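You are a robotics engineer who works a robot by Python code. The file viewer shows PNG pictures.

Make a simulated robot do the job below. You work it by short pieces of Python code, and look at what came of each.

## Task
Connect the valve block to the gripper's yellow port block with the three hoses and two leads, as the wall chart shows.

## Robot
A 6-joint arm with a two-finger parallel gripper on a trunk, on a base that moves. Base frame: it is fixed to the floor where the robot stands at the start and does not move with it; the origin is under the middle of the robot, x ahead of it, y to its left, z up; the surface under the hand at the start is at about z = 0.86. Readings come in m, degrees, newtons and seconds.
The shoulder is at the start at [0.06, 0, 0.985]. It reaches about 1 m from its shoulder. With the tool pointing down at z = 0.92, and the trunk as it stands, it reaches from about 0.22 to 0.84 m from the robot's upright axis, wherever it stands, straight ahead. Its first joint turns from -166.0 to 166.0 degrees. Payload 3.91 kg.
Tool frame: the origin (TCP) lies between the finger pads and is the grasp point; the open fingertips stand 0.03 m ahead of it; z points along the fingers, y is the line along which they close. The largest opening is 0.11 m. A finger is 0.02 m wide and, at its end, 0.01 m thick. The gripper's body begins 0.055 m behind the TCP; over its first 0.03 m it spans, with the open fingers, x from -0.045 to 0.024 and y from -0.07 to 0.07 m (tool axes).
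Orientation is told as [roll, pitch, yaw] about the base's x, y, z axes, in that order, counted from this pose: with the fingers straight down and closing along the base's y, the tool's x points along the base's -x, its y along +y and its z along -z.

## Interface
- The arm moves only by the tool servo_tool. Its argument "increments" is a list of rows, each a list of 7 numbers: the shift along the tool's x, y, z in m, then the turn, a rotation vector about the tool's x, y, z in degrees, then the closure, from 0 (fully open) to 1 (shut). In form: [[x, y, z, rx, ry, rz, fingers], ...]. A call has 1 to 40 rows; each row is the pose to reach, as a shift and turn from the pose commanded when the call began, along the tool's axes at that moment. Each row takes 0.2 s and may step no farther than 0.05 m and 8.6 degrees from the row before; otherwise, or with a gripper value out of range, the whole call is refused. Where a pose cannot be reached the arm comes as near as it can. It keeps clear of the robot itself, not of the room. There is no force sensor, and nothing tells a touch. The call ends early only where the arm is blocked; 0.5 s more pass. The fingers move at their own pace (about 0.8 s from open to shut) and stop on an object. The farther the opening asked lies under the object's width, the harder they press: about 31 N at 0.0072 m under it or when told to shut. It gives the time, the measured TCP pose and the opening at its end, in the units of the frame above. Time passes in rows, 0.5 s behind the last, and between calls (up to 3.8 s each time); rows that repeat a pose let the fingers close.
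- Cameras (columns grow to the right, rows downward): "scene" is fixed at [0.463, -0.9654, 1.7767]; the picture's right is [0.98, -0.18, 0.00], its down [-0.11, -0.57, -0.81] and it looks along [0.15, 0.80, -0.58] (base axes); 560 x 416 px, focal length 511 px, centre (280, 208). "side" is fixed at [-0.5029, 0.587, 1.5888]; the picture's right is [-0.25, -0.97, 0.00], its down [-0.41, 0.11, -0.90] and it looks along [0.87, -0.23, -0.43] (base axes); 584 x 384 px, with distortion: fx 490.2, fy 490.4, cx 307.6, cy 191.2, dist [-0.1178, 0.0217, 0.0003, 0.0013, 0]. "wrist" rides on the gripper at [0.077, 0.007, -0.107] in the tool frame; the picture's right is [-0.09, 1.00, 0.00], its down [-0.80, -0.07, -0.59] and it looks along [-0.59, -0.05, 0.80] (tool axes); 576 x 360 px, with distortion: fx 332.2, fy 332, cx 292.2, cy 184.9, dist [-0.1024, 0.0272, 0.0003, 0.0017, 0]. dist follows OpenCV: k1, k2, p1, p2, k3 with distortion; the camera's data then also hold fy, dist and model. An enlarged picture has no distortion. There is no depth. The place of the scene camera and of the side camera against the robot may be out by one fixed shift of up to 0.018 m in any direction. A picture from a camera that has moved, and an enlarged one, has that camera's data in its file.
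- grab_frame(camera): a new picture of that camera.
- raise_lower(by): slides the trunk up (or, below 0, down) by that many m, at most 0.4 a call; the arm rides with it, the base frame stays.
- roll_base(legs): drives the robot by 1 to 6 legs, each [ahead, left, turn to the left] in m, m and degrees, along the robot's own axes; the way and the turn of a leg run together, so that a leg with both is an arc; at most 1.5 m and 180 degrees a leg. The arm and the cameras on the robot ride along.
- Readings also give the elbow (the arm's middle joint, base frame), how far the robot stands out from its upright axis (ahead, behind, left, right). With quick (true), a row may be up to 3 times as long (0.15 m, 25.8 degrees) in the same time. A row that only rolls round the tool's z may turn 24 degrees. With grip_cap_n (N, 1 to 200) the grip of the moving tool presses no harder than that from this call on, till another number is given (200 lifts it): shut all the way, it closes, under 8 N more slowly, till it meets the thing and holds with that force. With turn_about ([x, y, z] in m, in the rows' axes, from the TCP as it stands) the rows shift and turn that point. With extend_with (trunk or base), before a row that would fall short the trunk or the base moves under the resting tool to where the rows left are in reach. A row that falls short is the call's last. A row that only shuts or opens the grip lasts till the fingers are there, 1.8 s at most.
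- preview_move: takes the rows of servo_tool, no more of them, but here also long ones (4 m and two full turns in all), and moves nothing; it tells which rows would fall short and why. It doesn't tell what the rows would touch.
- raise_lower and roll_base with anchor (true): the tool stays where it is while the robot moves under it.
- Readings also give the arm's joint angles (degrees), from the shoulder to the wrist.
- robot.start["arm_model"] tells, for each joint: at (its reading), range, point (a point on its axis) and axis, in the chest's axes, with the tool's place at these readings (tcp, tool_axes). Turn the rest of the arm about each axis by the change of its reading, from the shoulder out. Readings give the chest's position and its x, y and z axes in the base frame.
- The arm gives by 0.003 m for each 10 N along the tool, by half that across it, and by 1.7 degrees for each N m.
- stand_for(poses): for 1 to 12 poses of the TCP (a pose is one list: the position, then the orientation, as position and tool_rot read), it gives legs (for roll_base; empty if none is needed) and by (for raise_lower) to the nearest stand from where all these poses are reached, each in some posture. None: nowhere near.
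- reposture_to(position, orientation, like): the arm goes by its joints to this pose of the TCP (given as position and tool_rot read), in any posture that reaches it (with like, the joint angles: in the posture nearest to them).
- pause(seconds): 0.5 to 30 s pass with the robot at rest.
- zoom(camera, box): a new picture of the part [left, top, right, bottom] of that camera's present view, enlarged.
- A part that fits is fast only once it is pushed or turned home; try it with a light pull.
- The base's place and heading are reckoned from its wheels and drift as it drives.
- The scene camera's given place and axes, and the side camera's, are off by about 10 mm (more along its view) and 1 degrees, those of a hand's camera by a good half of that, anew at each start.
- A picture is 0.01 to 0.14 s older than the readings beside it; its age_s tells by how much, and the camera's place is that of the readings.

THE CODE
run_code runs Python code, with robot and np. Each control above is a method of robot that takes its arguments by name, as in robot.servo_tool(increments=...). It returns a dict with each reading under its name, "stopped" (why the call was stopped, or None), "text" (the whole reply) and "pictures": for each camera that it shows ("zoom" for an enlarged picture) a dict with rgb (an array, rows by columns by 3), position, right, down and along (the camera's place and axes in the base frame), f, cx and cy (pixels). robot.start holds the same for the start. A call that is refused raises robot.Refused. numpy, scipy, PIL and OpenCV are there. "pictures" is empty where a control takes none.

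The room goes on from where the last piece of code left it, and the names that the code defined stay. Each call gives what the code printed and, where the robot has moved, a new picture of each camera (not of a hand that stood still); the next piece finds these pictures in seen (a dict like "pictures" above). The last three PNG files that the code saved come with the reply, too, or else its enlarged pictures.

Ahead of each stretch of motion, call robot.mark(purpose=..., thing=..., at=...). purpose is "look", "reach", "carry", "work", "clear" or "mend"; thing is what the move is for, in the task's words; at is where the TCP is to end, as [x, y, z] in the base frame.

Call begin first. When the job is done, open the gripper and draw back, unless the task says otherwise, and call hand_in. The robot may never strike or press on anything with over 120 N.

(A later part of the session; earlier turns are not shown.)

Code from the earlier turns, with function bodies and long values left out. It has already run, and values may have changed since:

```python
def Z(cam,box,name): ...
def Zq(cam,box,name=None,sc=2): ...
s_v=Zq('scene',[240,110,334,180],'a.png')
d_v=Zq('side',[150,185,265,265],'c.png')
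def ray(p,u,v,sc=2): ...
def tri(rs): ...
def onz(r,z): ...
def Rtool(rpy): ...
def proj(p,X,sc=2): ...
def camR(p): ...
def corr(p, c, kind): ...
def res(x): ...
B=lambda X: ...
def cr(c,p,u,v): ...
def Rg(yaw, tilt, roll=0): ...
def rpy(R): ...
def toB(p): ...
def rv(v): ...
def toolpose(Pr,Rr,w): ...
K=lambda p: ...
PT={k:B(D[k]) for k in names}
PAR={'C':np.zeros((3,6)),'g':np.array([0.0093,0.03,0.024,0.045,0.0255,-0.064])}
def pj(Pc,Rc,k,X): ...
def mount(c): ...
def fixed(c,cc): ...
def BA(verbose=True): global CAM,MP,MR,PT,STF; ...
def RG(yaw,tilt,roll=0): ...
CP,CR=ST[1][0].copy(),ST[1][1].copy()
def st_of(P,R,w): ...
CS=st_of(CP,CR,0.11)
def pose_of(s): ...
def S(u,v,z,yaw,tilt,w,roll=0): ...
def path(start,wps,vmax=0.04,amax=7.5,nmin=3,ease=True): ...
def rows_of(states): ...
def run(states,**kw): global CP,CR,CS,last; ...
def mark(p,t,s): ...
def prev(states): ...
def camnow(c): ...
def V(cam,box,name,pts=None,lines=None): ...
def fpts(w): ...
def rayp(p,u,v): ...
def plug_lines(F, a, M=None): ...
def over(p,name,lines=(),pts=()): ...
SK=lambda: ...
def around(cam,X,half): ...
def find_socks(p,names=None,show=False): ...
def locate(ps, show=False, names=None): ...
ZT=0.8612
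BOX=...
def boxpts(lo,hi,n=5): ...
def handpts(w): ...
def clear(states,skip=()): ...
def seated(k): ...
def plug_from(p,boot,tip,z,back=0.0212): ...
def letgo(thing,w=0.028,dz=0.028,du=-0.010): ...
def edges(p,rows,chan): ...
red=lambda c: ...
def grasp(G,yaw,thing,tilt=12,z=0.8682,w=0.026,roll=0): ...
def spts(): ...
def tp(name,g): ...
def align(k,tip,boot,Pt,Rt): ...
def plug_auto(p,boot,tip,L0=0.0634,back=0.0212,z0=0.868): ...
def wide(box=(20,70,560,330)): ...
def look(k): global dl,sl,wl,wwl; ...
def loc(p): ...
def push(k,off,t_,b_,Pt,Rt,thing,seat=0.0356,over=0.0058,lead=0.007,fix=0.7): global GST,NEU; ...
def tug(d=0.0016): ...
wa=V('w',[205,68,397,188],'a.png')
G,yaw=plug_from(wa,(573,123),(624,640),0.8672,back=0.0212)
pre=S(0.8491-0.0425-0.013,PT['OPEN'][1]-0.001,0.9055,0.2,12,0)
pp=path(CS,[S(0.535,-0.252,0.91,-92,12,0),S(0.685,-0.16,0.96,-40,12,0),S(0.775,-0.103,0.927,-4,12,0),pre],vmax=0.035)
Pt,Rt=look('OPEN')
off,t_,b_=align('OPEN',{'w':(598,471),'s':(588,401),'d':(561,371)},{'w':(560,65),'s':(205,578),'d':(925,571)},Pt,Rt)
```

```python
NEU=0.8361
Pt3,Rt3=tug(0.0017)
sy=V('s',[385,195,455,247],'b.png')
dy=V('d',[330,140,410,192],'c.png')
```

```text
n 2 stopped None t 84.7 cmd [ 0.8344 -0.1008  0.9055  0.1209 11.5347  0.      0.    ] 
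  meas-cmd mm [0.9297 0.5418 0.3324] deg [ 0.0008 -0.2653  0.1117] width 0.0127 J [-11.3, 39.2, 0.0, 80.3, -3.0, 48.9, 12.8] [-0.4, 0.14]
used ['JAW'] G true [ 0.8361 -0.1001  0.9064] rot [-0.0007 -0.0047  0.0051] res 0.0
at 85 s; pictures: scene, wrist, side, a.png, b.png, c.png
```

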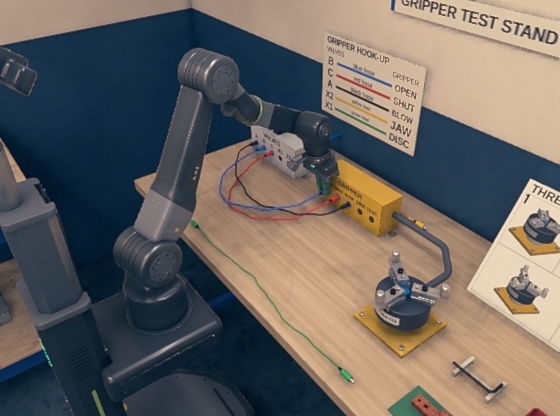

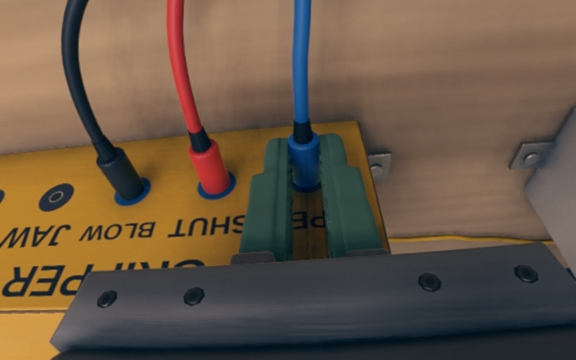

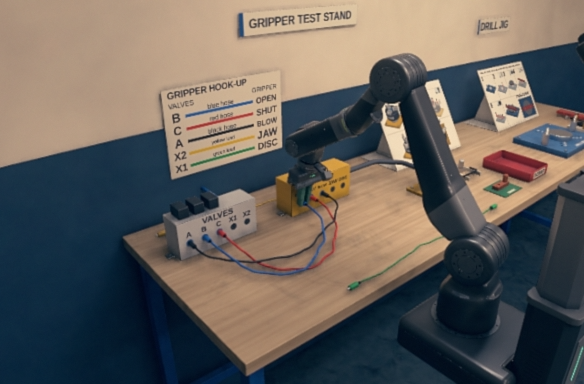

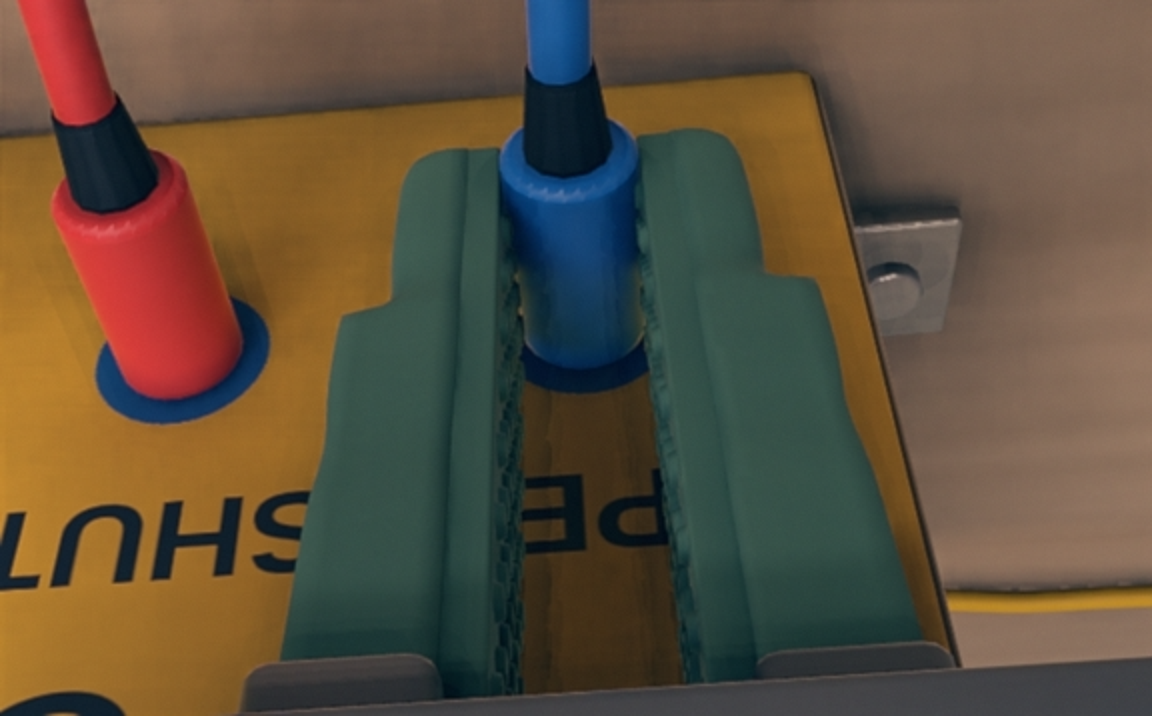

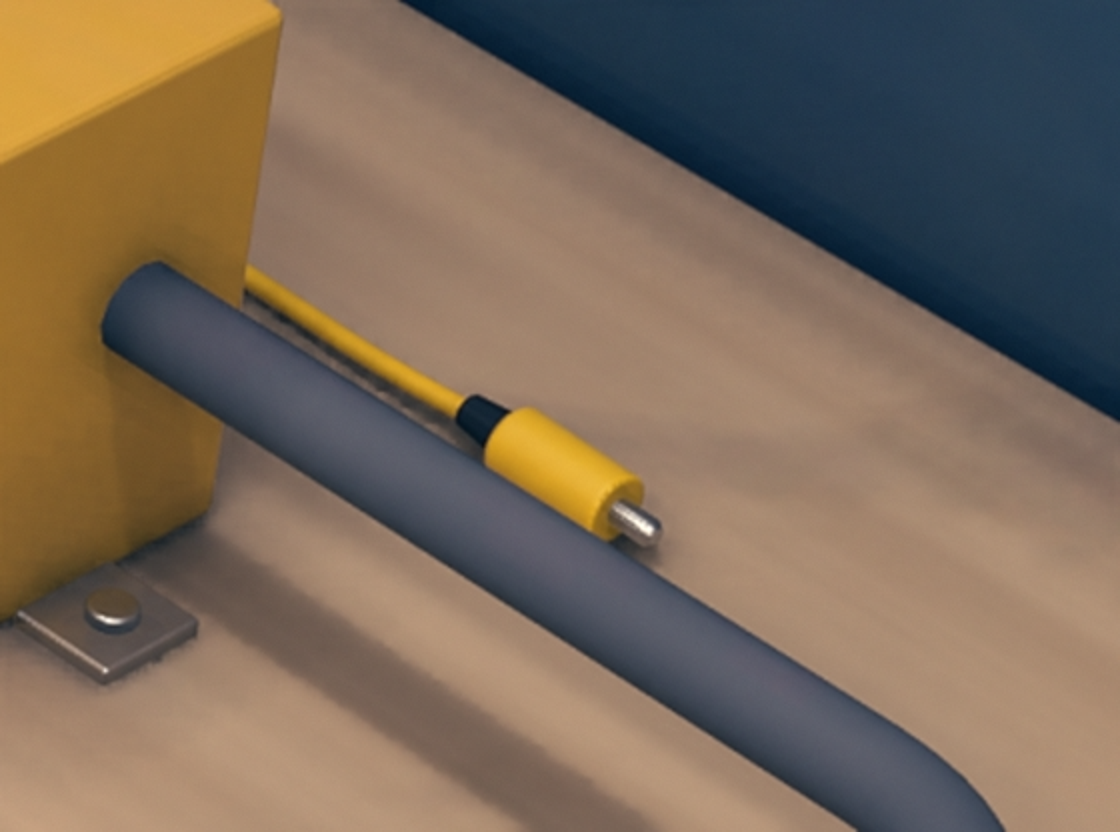

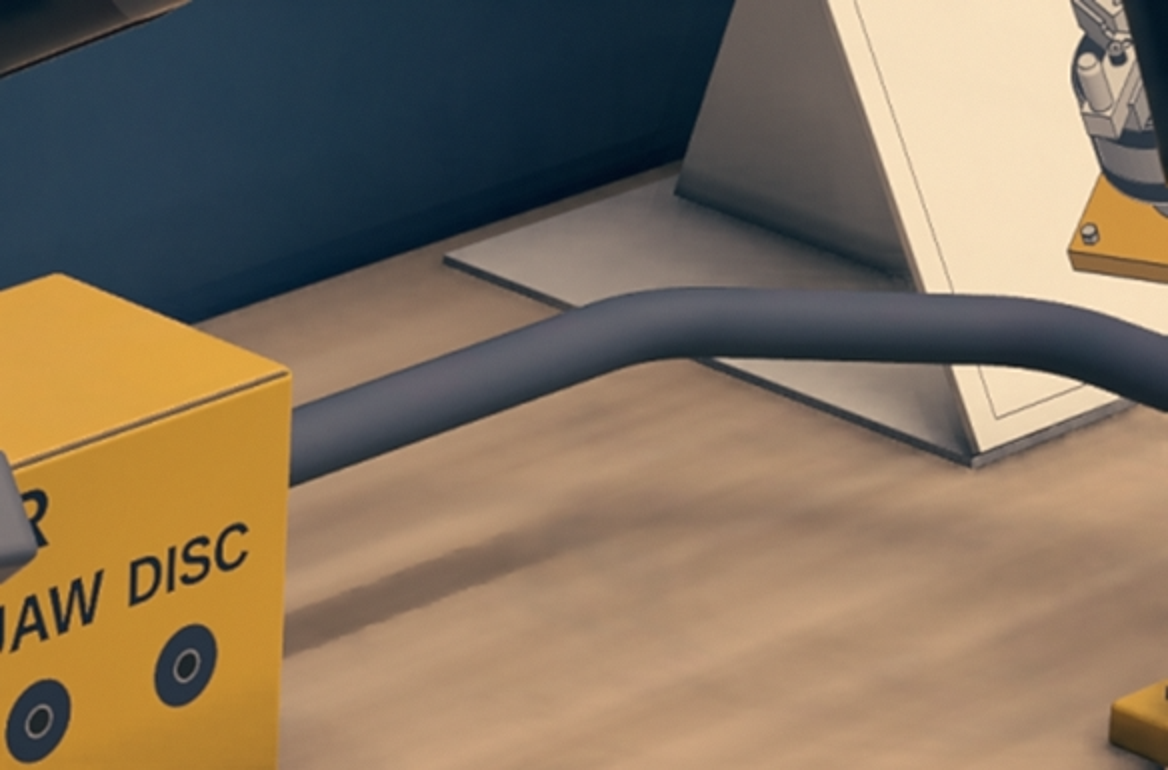

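```python
G,yaw=plug_from(sy,(466,412),(647,531),0.8680)
def onv(r,v):
    o,d=r; return o+d*(v-o[1])/d[1]
print('g_trb',PT['g_trb'],'cond at block',onv(rayp(sy,133,303),-0.3155), 'bend',tri([rayp(sy,905,785),rayp(dy,660,325)]),'wall',PT['pipe_wall'],'rear bottom',onz(rayp(sy,212,512),0.8612))
s_v['cam']=CAM['s']; s_v['K']=K(s_v); d_v['cam']=CAM['d']; d_v['K']=K(d_v)
print('yel L tip',onz(rayp(d_v,84,486),0.8678),'front',onz(rayp(d_v,108,479),0.868))
BOX['yellow']=([0.850,-0.316,ZT],[0.9285,-0.068,0.9705])
for tl,ro in ((0,0),(3,0),(5,0),(5,-5),(5,5)):
    g=S(G[0],G[1],0.868,yaw,tl,0.028,ro); h=g.copy(); h[2]+=0.035
    CS0=CS; CS=h; print(tl,ro,(pose_of(g)[1])[:,2]); clear([g]); CS=CS0
    prev([g])
```

```text
boot [ 0.9798 -0.3278  0.868 ] tip [ 0.9787 -0.3705  0.868 ] len 0.0427 G [ 0.9793 -0.349   0.868 ] yaw -91.5
g_trb [ 0.9279 -0.315   0.9694] cond at block [ 0.8992 -0.3155  0.9213] bend (array([ 0.8928, -0.4843,  0.9258]), [0.002699760107010945, 0.002699760107010965]) wall [1.0829 0.1089 0.9322] rear bottom [ 0.9294 -0.315   0.8612]
yel L tip [1.0075 0.3099 0.8678] front [1.0064 0.3027 0.868 ]
0 0 [ 0.  0. -1.]
clearance mm {'table': 2.6, 'yellow': 7.5, 'conduit': 20.7}
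every row is in reach
3 0 [-0.0014 -0.0523 -0.9986]
clearance mm {'table': 2.1, 'yellow': 2.1, 'conduit': 20.1}
every row is in reach
5 0 [-0.0023 -0.0871 -0.9962]
clearance mm {'table': 1.7, 'yellow': 0.0, 'conduit': 19.3}
every row is in reach
5 -5 [-0.0891 -0.0848 -0.9924]
clearance mm {'table': -0.3, 'yellow': 1.0, 'wall': 29.6, 'conduit': 27.2}
every row is in reach
5 5 [ 0.0845 -0.0894 -0.9924]
clearance mm {'table': -0.3, 'yellow': 0.0, 'conduit': 11.6}
every row is in reach
at 85 s; pictures: scene, wrist, side
```

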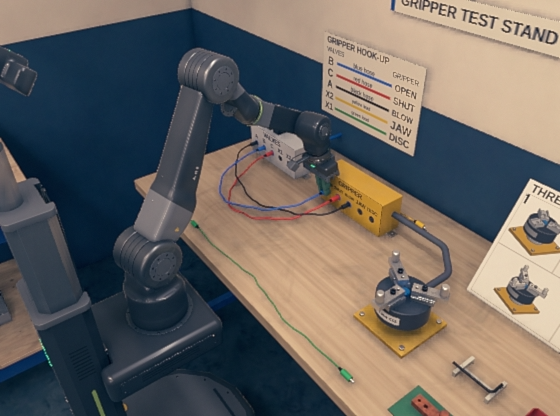

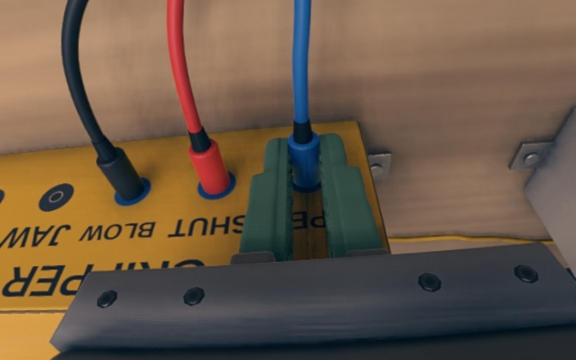

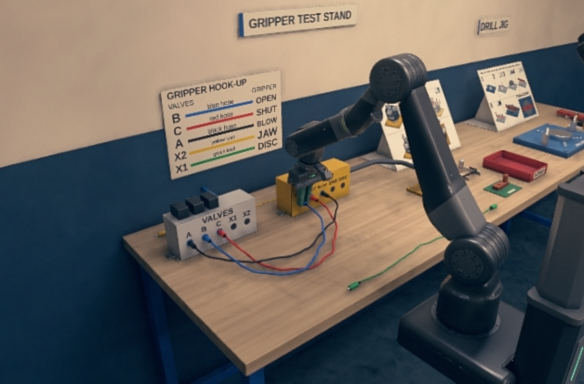

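```python
r=letgo('blue hose',w=0.027); seated('OPEN')
h=S(G[0],G[1]-0.003,0.868+0.036,yaw,0,0.034)
pp=path(CS,[S(0.805,-0.17,0.995,-25,8,0.034),S(0.875,-0.315,1.012,-70,2,0.034),S(0.965,-0.36,0.975,yaw+2,0,0.034),h],vmax=0.04)
clear(pp); prev(pp)
mark('reach','yellow lead',h)
r=run(pp)
wa=V('w',[205,40,397,160],'a.png')
sy=V('s',[370,165,470,240],'b.png',fpts(0.034))
```

```text
n 3 stopped None t 86.2 cmd [ 0.8244 -0.1008  0.9335  0.1209 11.5347  0.      0.027 ] 
  meas-cmd mm [-0.6096  0.6204  2.1324] deg [0.2935 0.1358 0.2714] width 0.0266 J [-11.4, 35.9, 0.0, 80.3, -2.4, 52.5, 12.4] [-0.4, 0.14]
clearance mm {'yellow': 16.2, 'plugSHUT': 21.7, 'plugOPEN': 18.7}
every row is in reach
n 17 stopped None t 90.1 cmd [  0.9793  -0.352    0.904  -91.5054   0.       0.       0.034 ] 
  meas-cmd mm [ 1.0765 -1.5553 -1.4   ] deg [0.1024 0.0976 0.2381] width 0.0336 J [11.5, 69.6, 0.0, 19.6, 0.1, 90.7, 79.7] [-0.4, 0.14]
b.png f11 [602.9 523.3]
b.png f1-1 [509.2 570.1]
b.png f-11 [659.4 558.9]
b.png f-1-1 [565.5 606.6]
at 90 s; pictures: scene, wrist, side, a.png, b.png
```

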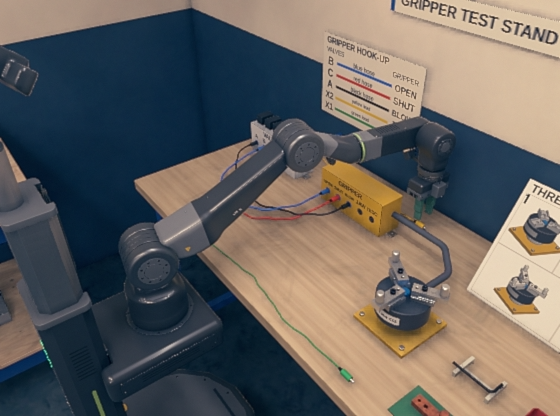

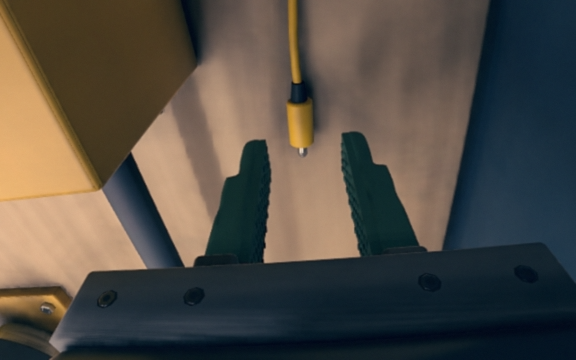

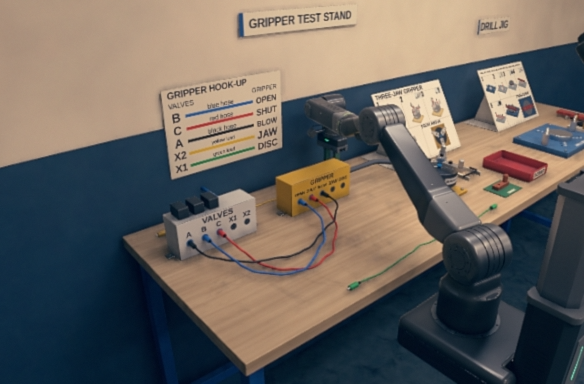

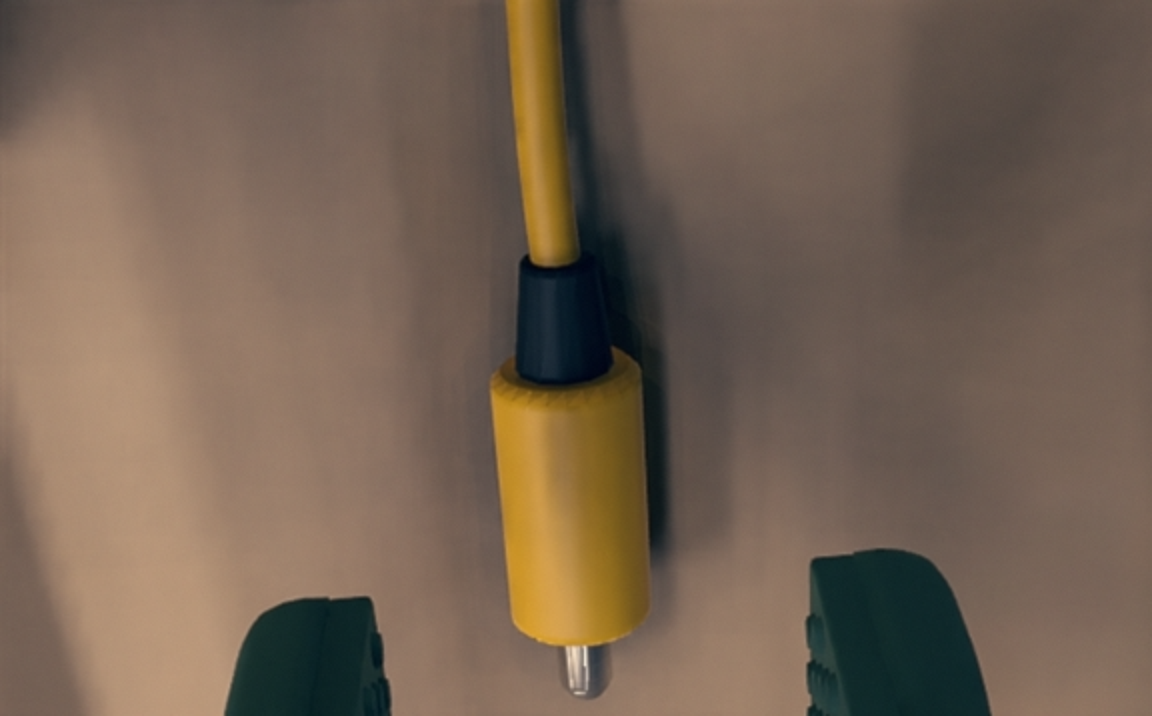

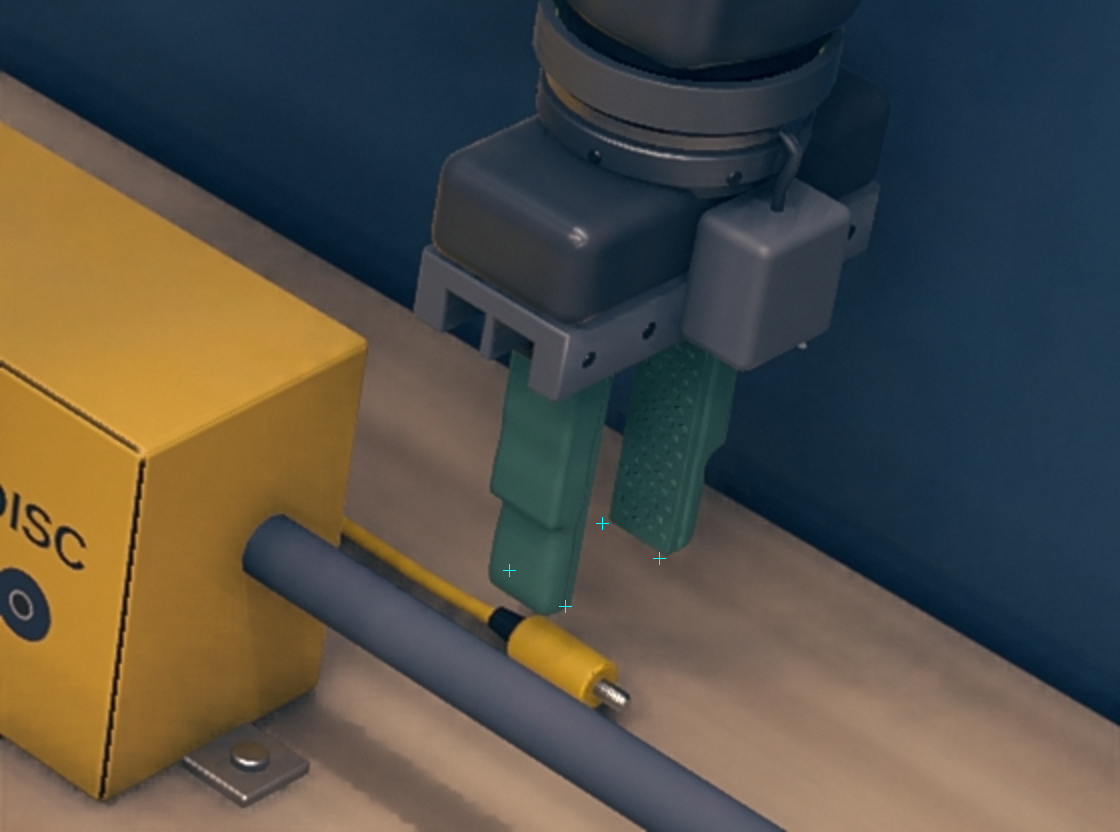

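```python
yel=lambda c:(c[:,0]-c[:,2])/(c.sum(1)+1)
for y,a,b in edges(wa,[430,480,530,580],yel):
    A=onz(rayp(wa,a,y),0.868);Bq=onz(rayp(wa,b,y),0.868); print(y,a,b,np.linalg.norm(A-Bq))
G,yaw=plug_from(wa,(555,255),(585,676),0.868)
# scene view, shifted so that the hand's landmarks fit
obs=[(CP+CR@tp(('b',-2),PAR['g']),(588,359)),(CP+CR@tp(('b',-1),PAR['g']),(649,330)),(CP+CR@tp(('f',1,1,0.034),PAR['g']),(611,520)),(CP+CR@tp(('f',-1,1,0.034),PAR['g']),(667,556))]
dpx=np.mean([np.array(uv)-pj(*sy['cam'],sy['K'],X) for X,uv in obs],0); print(dpx)
print(tri([rayp(wa,555,255),rayp(sy,*(np.array([494,615])-dpx))]),tri([rayp(wa,585,676),rayp(sy,*(np.array([621,699])-dpx))]))
print('front',onz(rayp(wa,580,610),0.868),'rear',onz(rayp(wa,565,368),0.868))
```

```text
430 495 638 0.01332428820589419
480 500 641 0.01335898159701572
530 505 643 0.013298512053460684
580 509 645 0.013333996550589698
boot [ 0.9789 -0.3275  0.868 ] tip [ 0.977  -0.3707  0.868 ] len 0.0432 G [ 0.9779 -0.3487  0.868 ] yaw -92.5
[ 6.7547 -3.1921]
(array([ 0.9785, -0.327 ,  0.8683]), [0.0004997302808071149, 0.0004997302808073658]) (array([ 0.9768, -0.3702,  0.8684]), [0.00019509368260288985, 0.00019509368260286426])
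front [ 0.9773 -0.363   0.868 ] rear [ 0.9786 -0.3379  0.868 ]
at 90 s; pictures: none, as the robot has not moved
```

```python
r=grasp(G,yaw,'yellow lead',tilt=0,z=0.8666)
wg=V('w',[225,85,385,245],'a.png')
sy=V('s',[370,175,470,250],'b.png',fpts(0.0137))
```

```text
clearance mm {'table': 1.2, 'yellow': 6.1, 'conduit': 18.7}
n 5 stopped None t 92.6 cmd [  0.9779  -0.3487   0.8666 -92.5175   0.       0.       0.    ] 
  meas-cmd mm [ 0.0598 -0.6154 -1.5   ] deg [ 0.3135  0.2858 -0.2491] width 0.0126 J [11.2, 70.4, 0.0, 24.1, 0.2, 85.7, 81.5] [-0.4, 0.14]
b.png f11 [541.3 538.6]
b.png f1-1 [503.3 557.2]
b.png f-11 [595.7 575.4]
b.png f-1-1 [557.6 594.3]
at 93 s; pictures: scene, wrist, side, a.png, b.png
```

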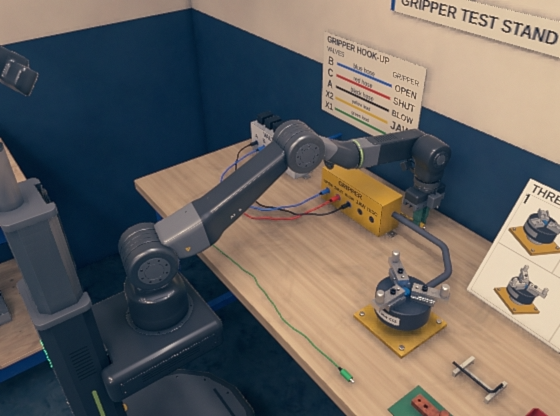

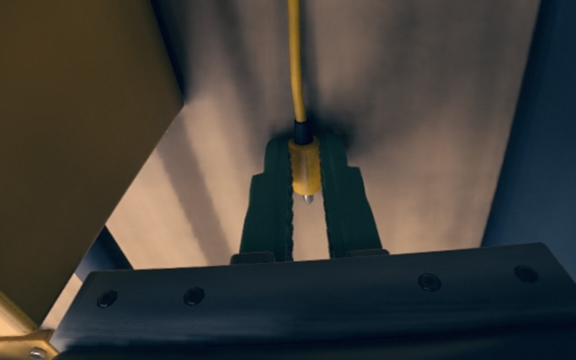

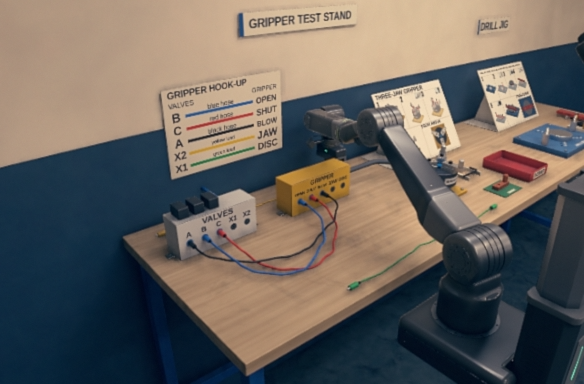

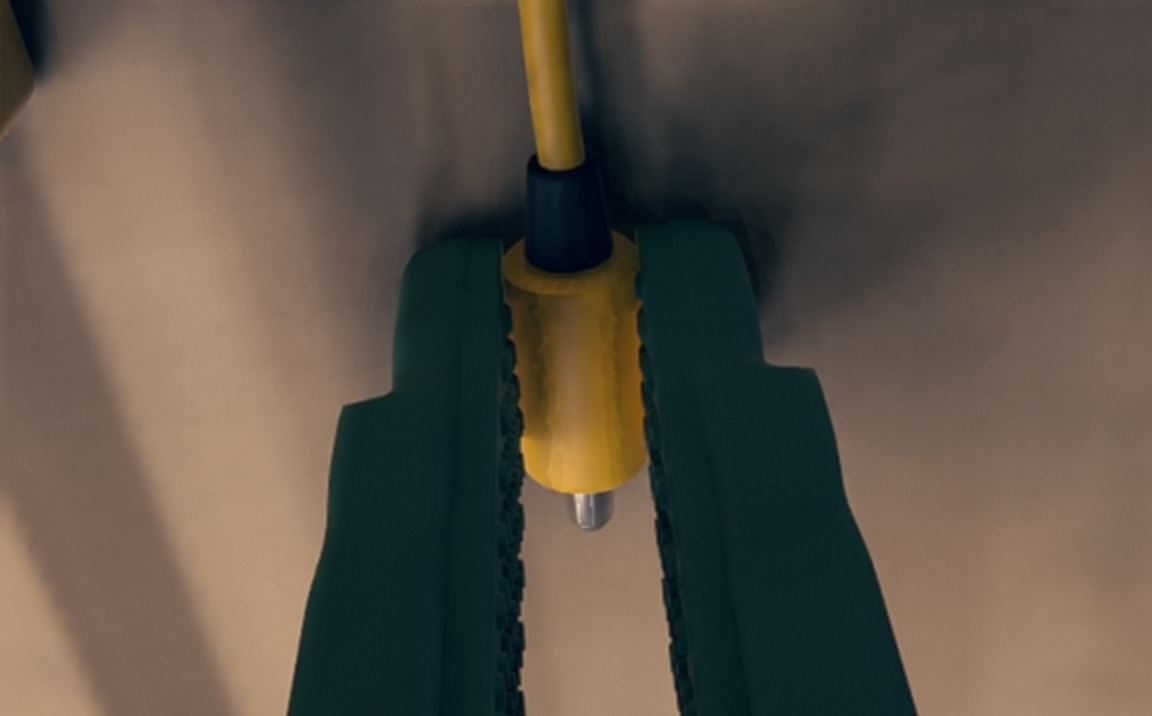

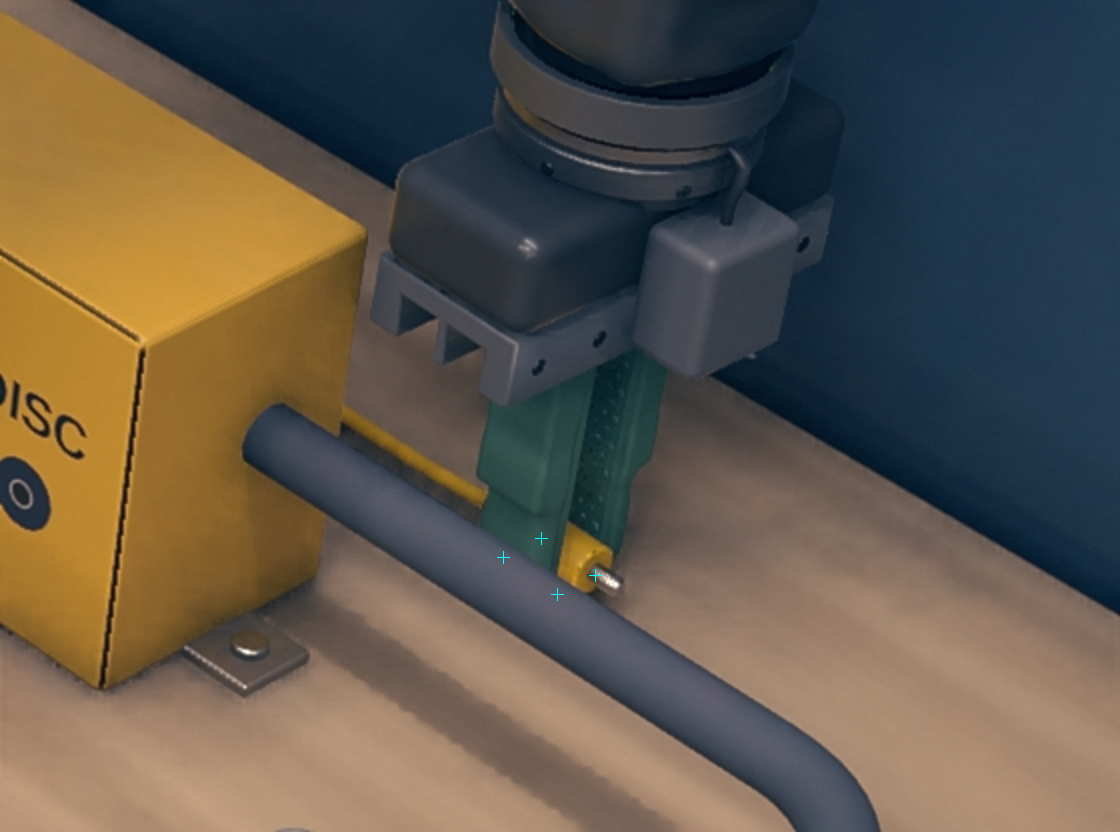

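```python
e1=S(0.845,-0.455,1.14,-100,0,0)
pp=path(CS,[S(0.972,-0.365,0.945,-93,0,0),S(0.925,-0.425,1.055,-96,0,0),e1],vmax=0.03)
clear(pp); prev(pp)
mark('carry','yellow lead',e1)
r=run(pp)
sy=V('s',[270,110,450,244],'a.png')
dy=V('d',[190,110,400,248],'b.png')
```

```text
clearance mm {'table': 5.6, 'yellow': 6.7, 'conduit': 22.9}
every row is in reach
n 14 stopped None t 96.0 cmd [   0.845   -0.455    1.14  -100.       0.       0.       0.   ] 
  meas-cmd mm [-0.2059 -0.4562 -1.2   ] deg [ 0.3303  0.1447 -0.0669] width 0.0126 J [22.7, 51.2, 0.0, 18.4, 0.3, 110.5, 77.4] [-0.4, 0.14]
at 96 s; pictures: scene, wrist, side, a.png, b.png
```

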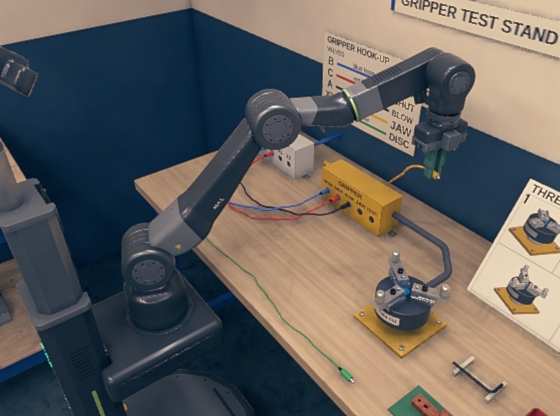

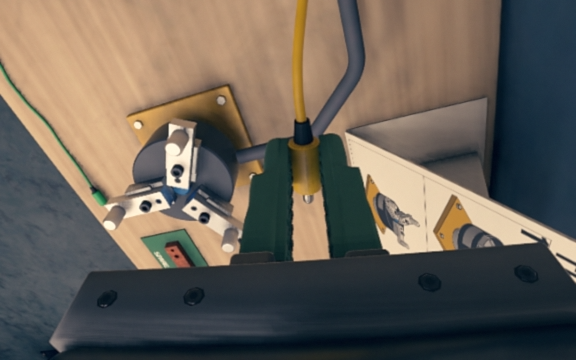

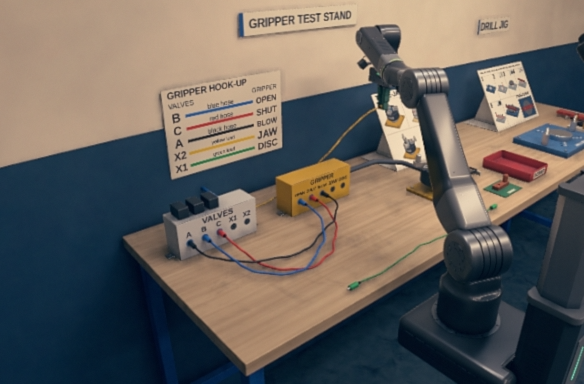

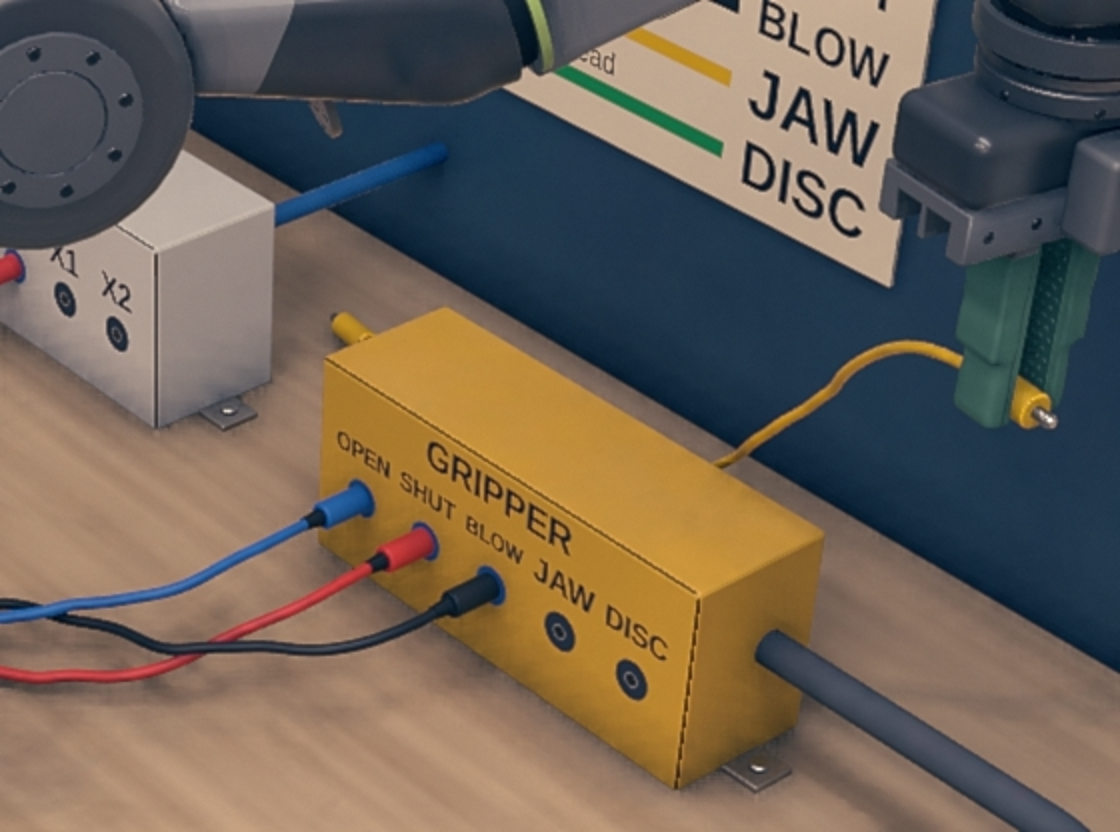

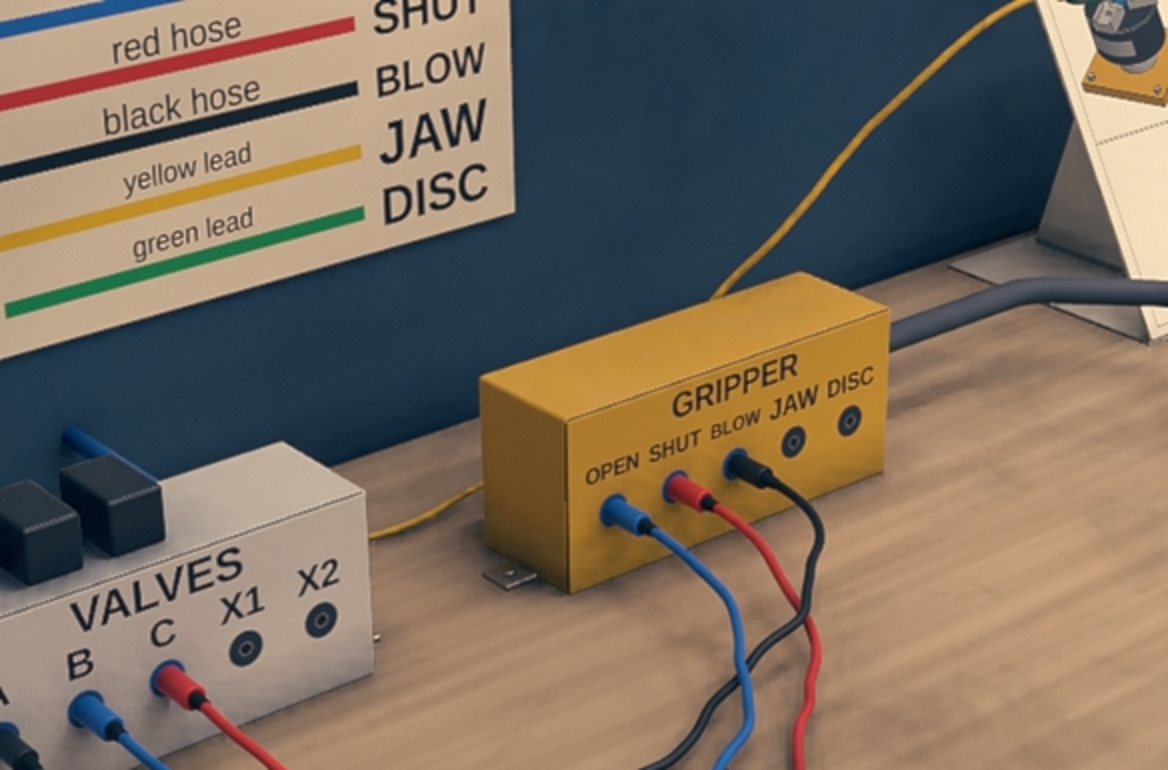

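```python
e2=S(0.555,-0.085,1.295,-90,0,0,roll=15)
pp=path(CS,[S(0.72,-0.29,1.25,-95,0,0,roll=12),e2],vmax=0.035)
clear(pp); prev(pp); print(pose_of(e2)[1][:,2])
```

```text
clearance mm {}
every row is in reach
[ 0.2588  0.     -0.9659]
at 96 s; pictures: scene, wrist, side
```

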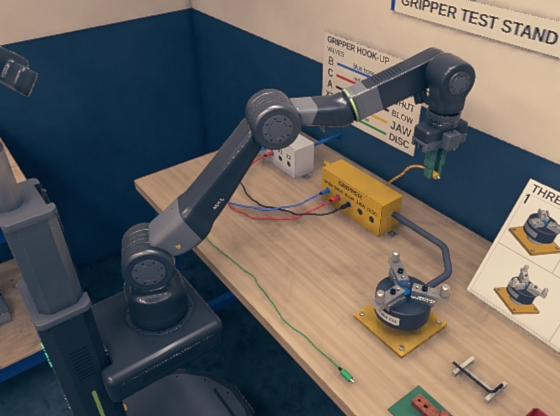

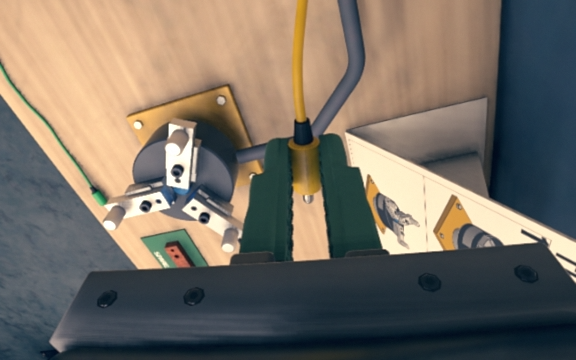

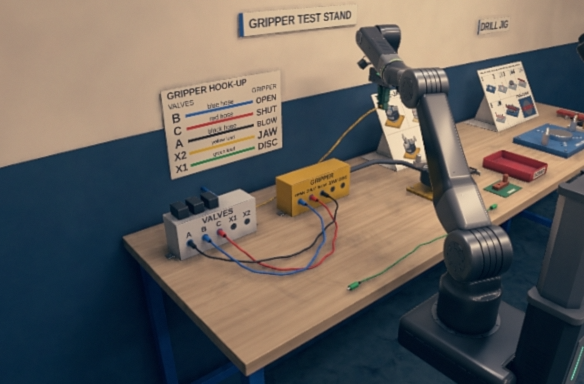

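```python
mark('carry','yellow lead',e2)
r=run(pp)
sy=V('s',[250,90,430,224],'a.png')
dy=V('d',[190,110,400,248],'b.png')
```

```text
n 17 stopped None t 99.8 cmd [  0.555  -0.085   1.295 -90.      0.     15.      0.   ] 
  meas-cmd mm [-2.3669  0.1619 -0.1209] deg [0.1    0.     0.0326] width 0.0126 J [-28.8, -8.4, 0.0, 73.2, -7.2, 101.9, 116.5] [-0.4, 0.14]
at 100 s; pictures: scene, wrist, side, a.png, b.png
```

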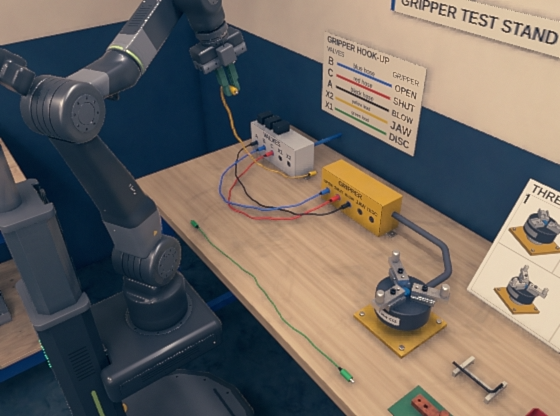

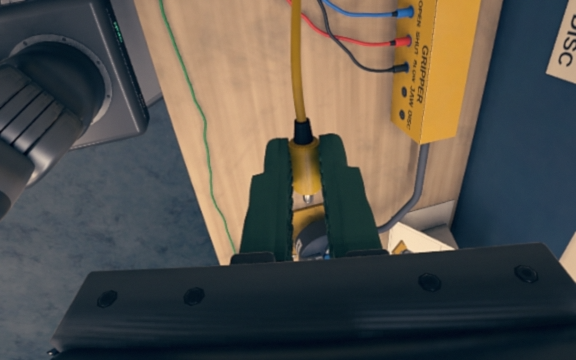

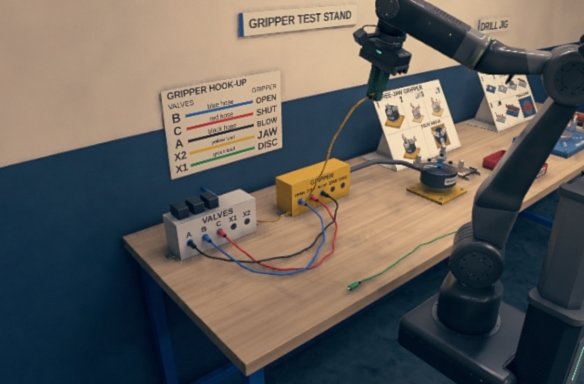

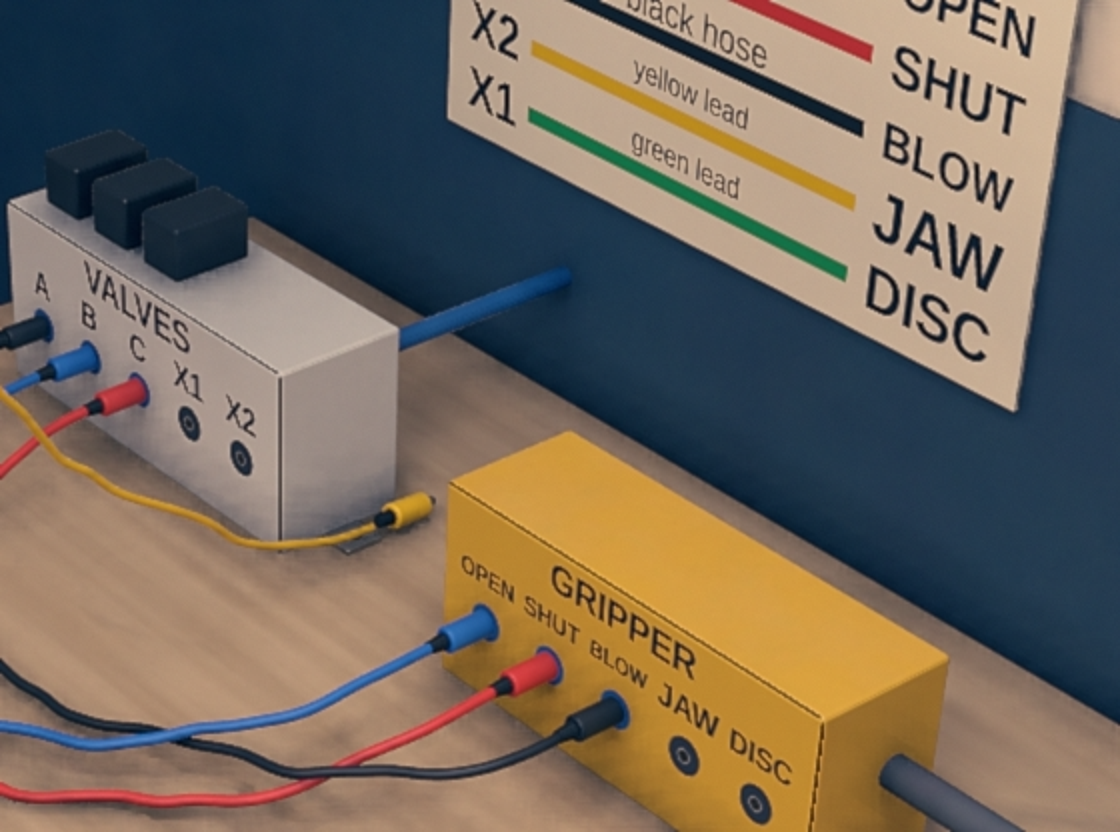

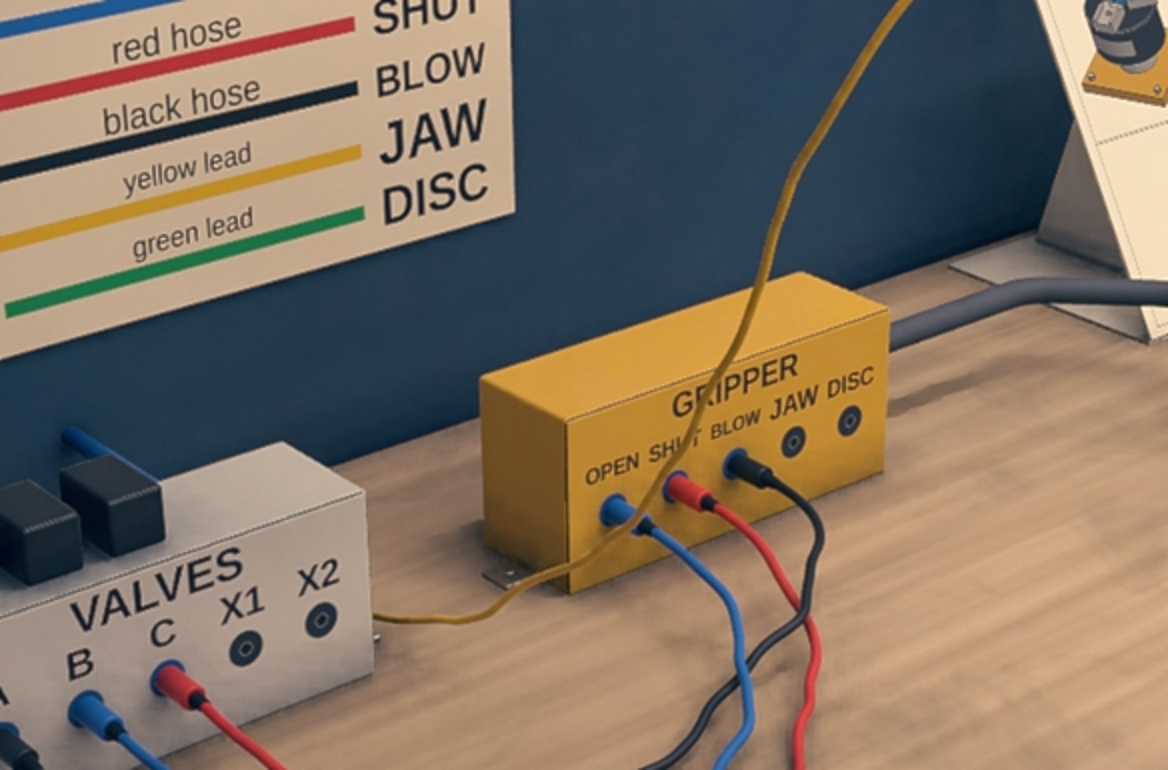

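```python
plug_from(sy,(376,521),(431,501),0.868)
e3=S(0.455,-0.185,1.30,-80,3,0,roll=14)
pp=path(CS,[e3],vmax=0.03)
clear(pp); prev(pp)
mark('carry','yellow lead',e3)
r=run(pp)
sy=V('s',[220,120,360,224],'a.png')
dy=V('d',[220,170,380,275],'b.png')
```

```text
boot [0.9038 0.0505 0.868 ] tip [0.9396 0.0483 0.868 ] len 0.0359 G [0.9249 0.0492 0.868 ] yaw -3.6
clearance mm {}
would fall short: row 1, 2, 3, 4, 5, 6, 7 (row 1: the arm would meet the robot's body; short by 0.007 m and 0.0 degrees; no clear posture reaches the last pose from here; it does with the base 0.0 m ahead and 0.1 to the left; it does with the tool turned by [29.0, -5.0, 6.0] degrees about the base axes; with extend_with the robot looks for a place from which the rows are in reach)
n 7 stopped None t 101.9 cmd [  0.455  -0.185   1.3   -80.      3.     14.      0.   ] 
  meas-cmd mm [95.0873 95.3333 -5.0993] deg [ 3.0866 -0.7211 -8.7147] width 0.0126 J [-28.3, -9.0, 0.0, 73.7, -7.0, 101.9, 115.6] [-0.4, 0.14]
at 102 s; pictures: scene, wrist, side, a.png, b.png
```

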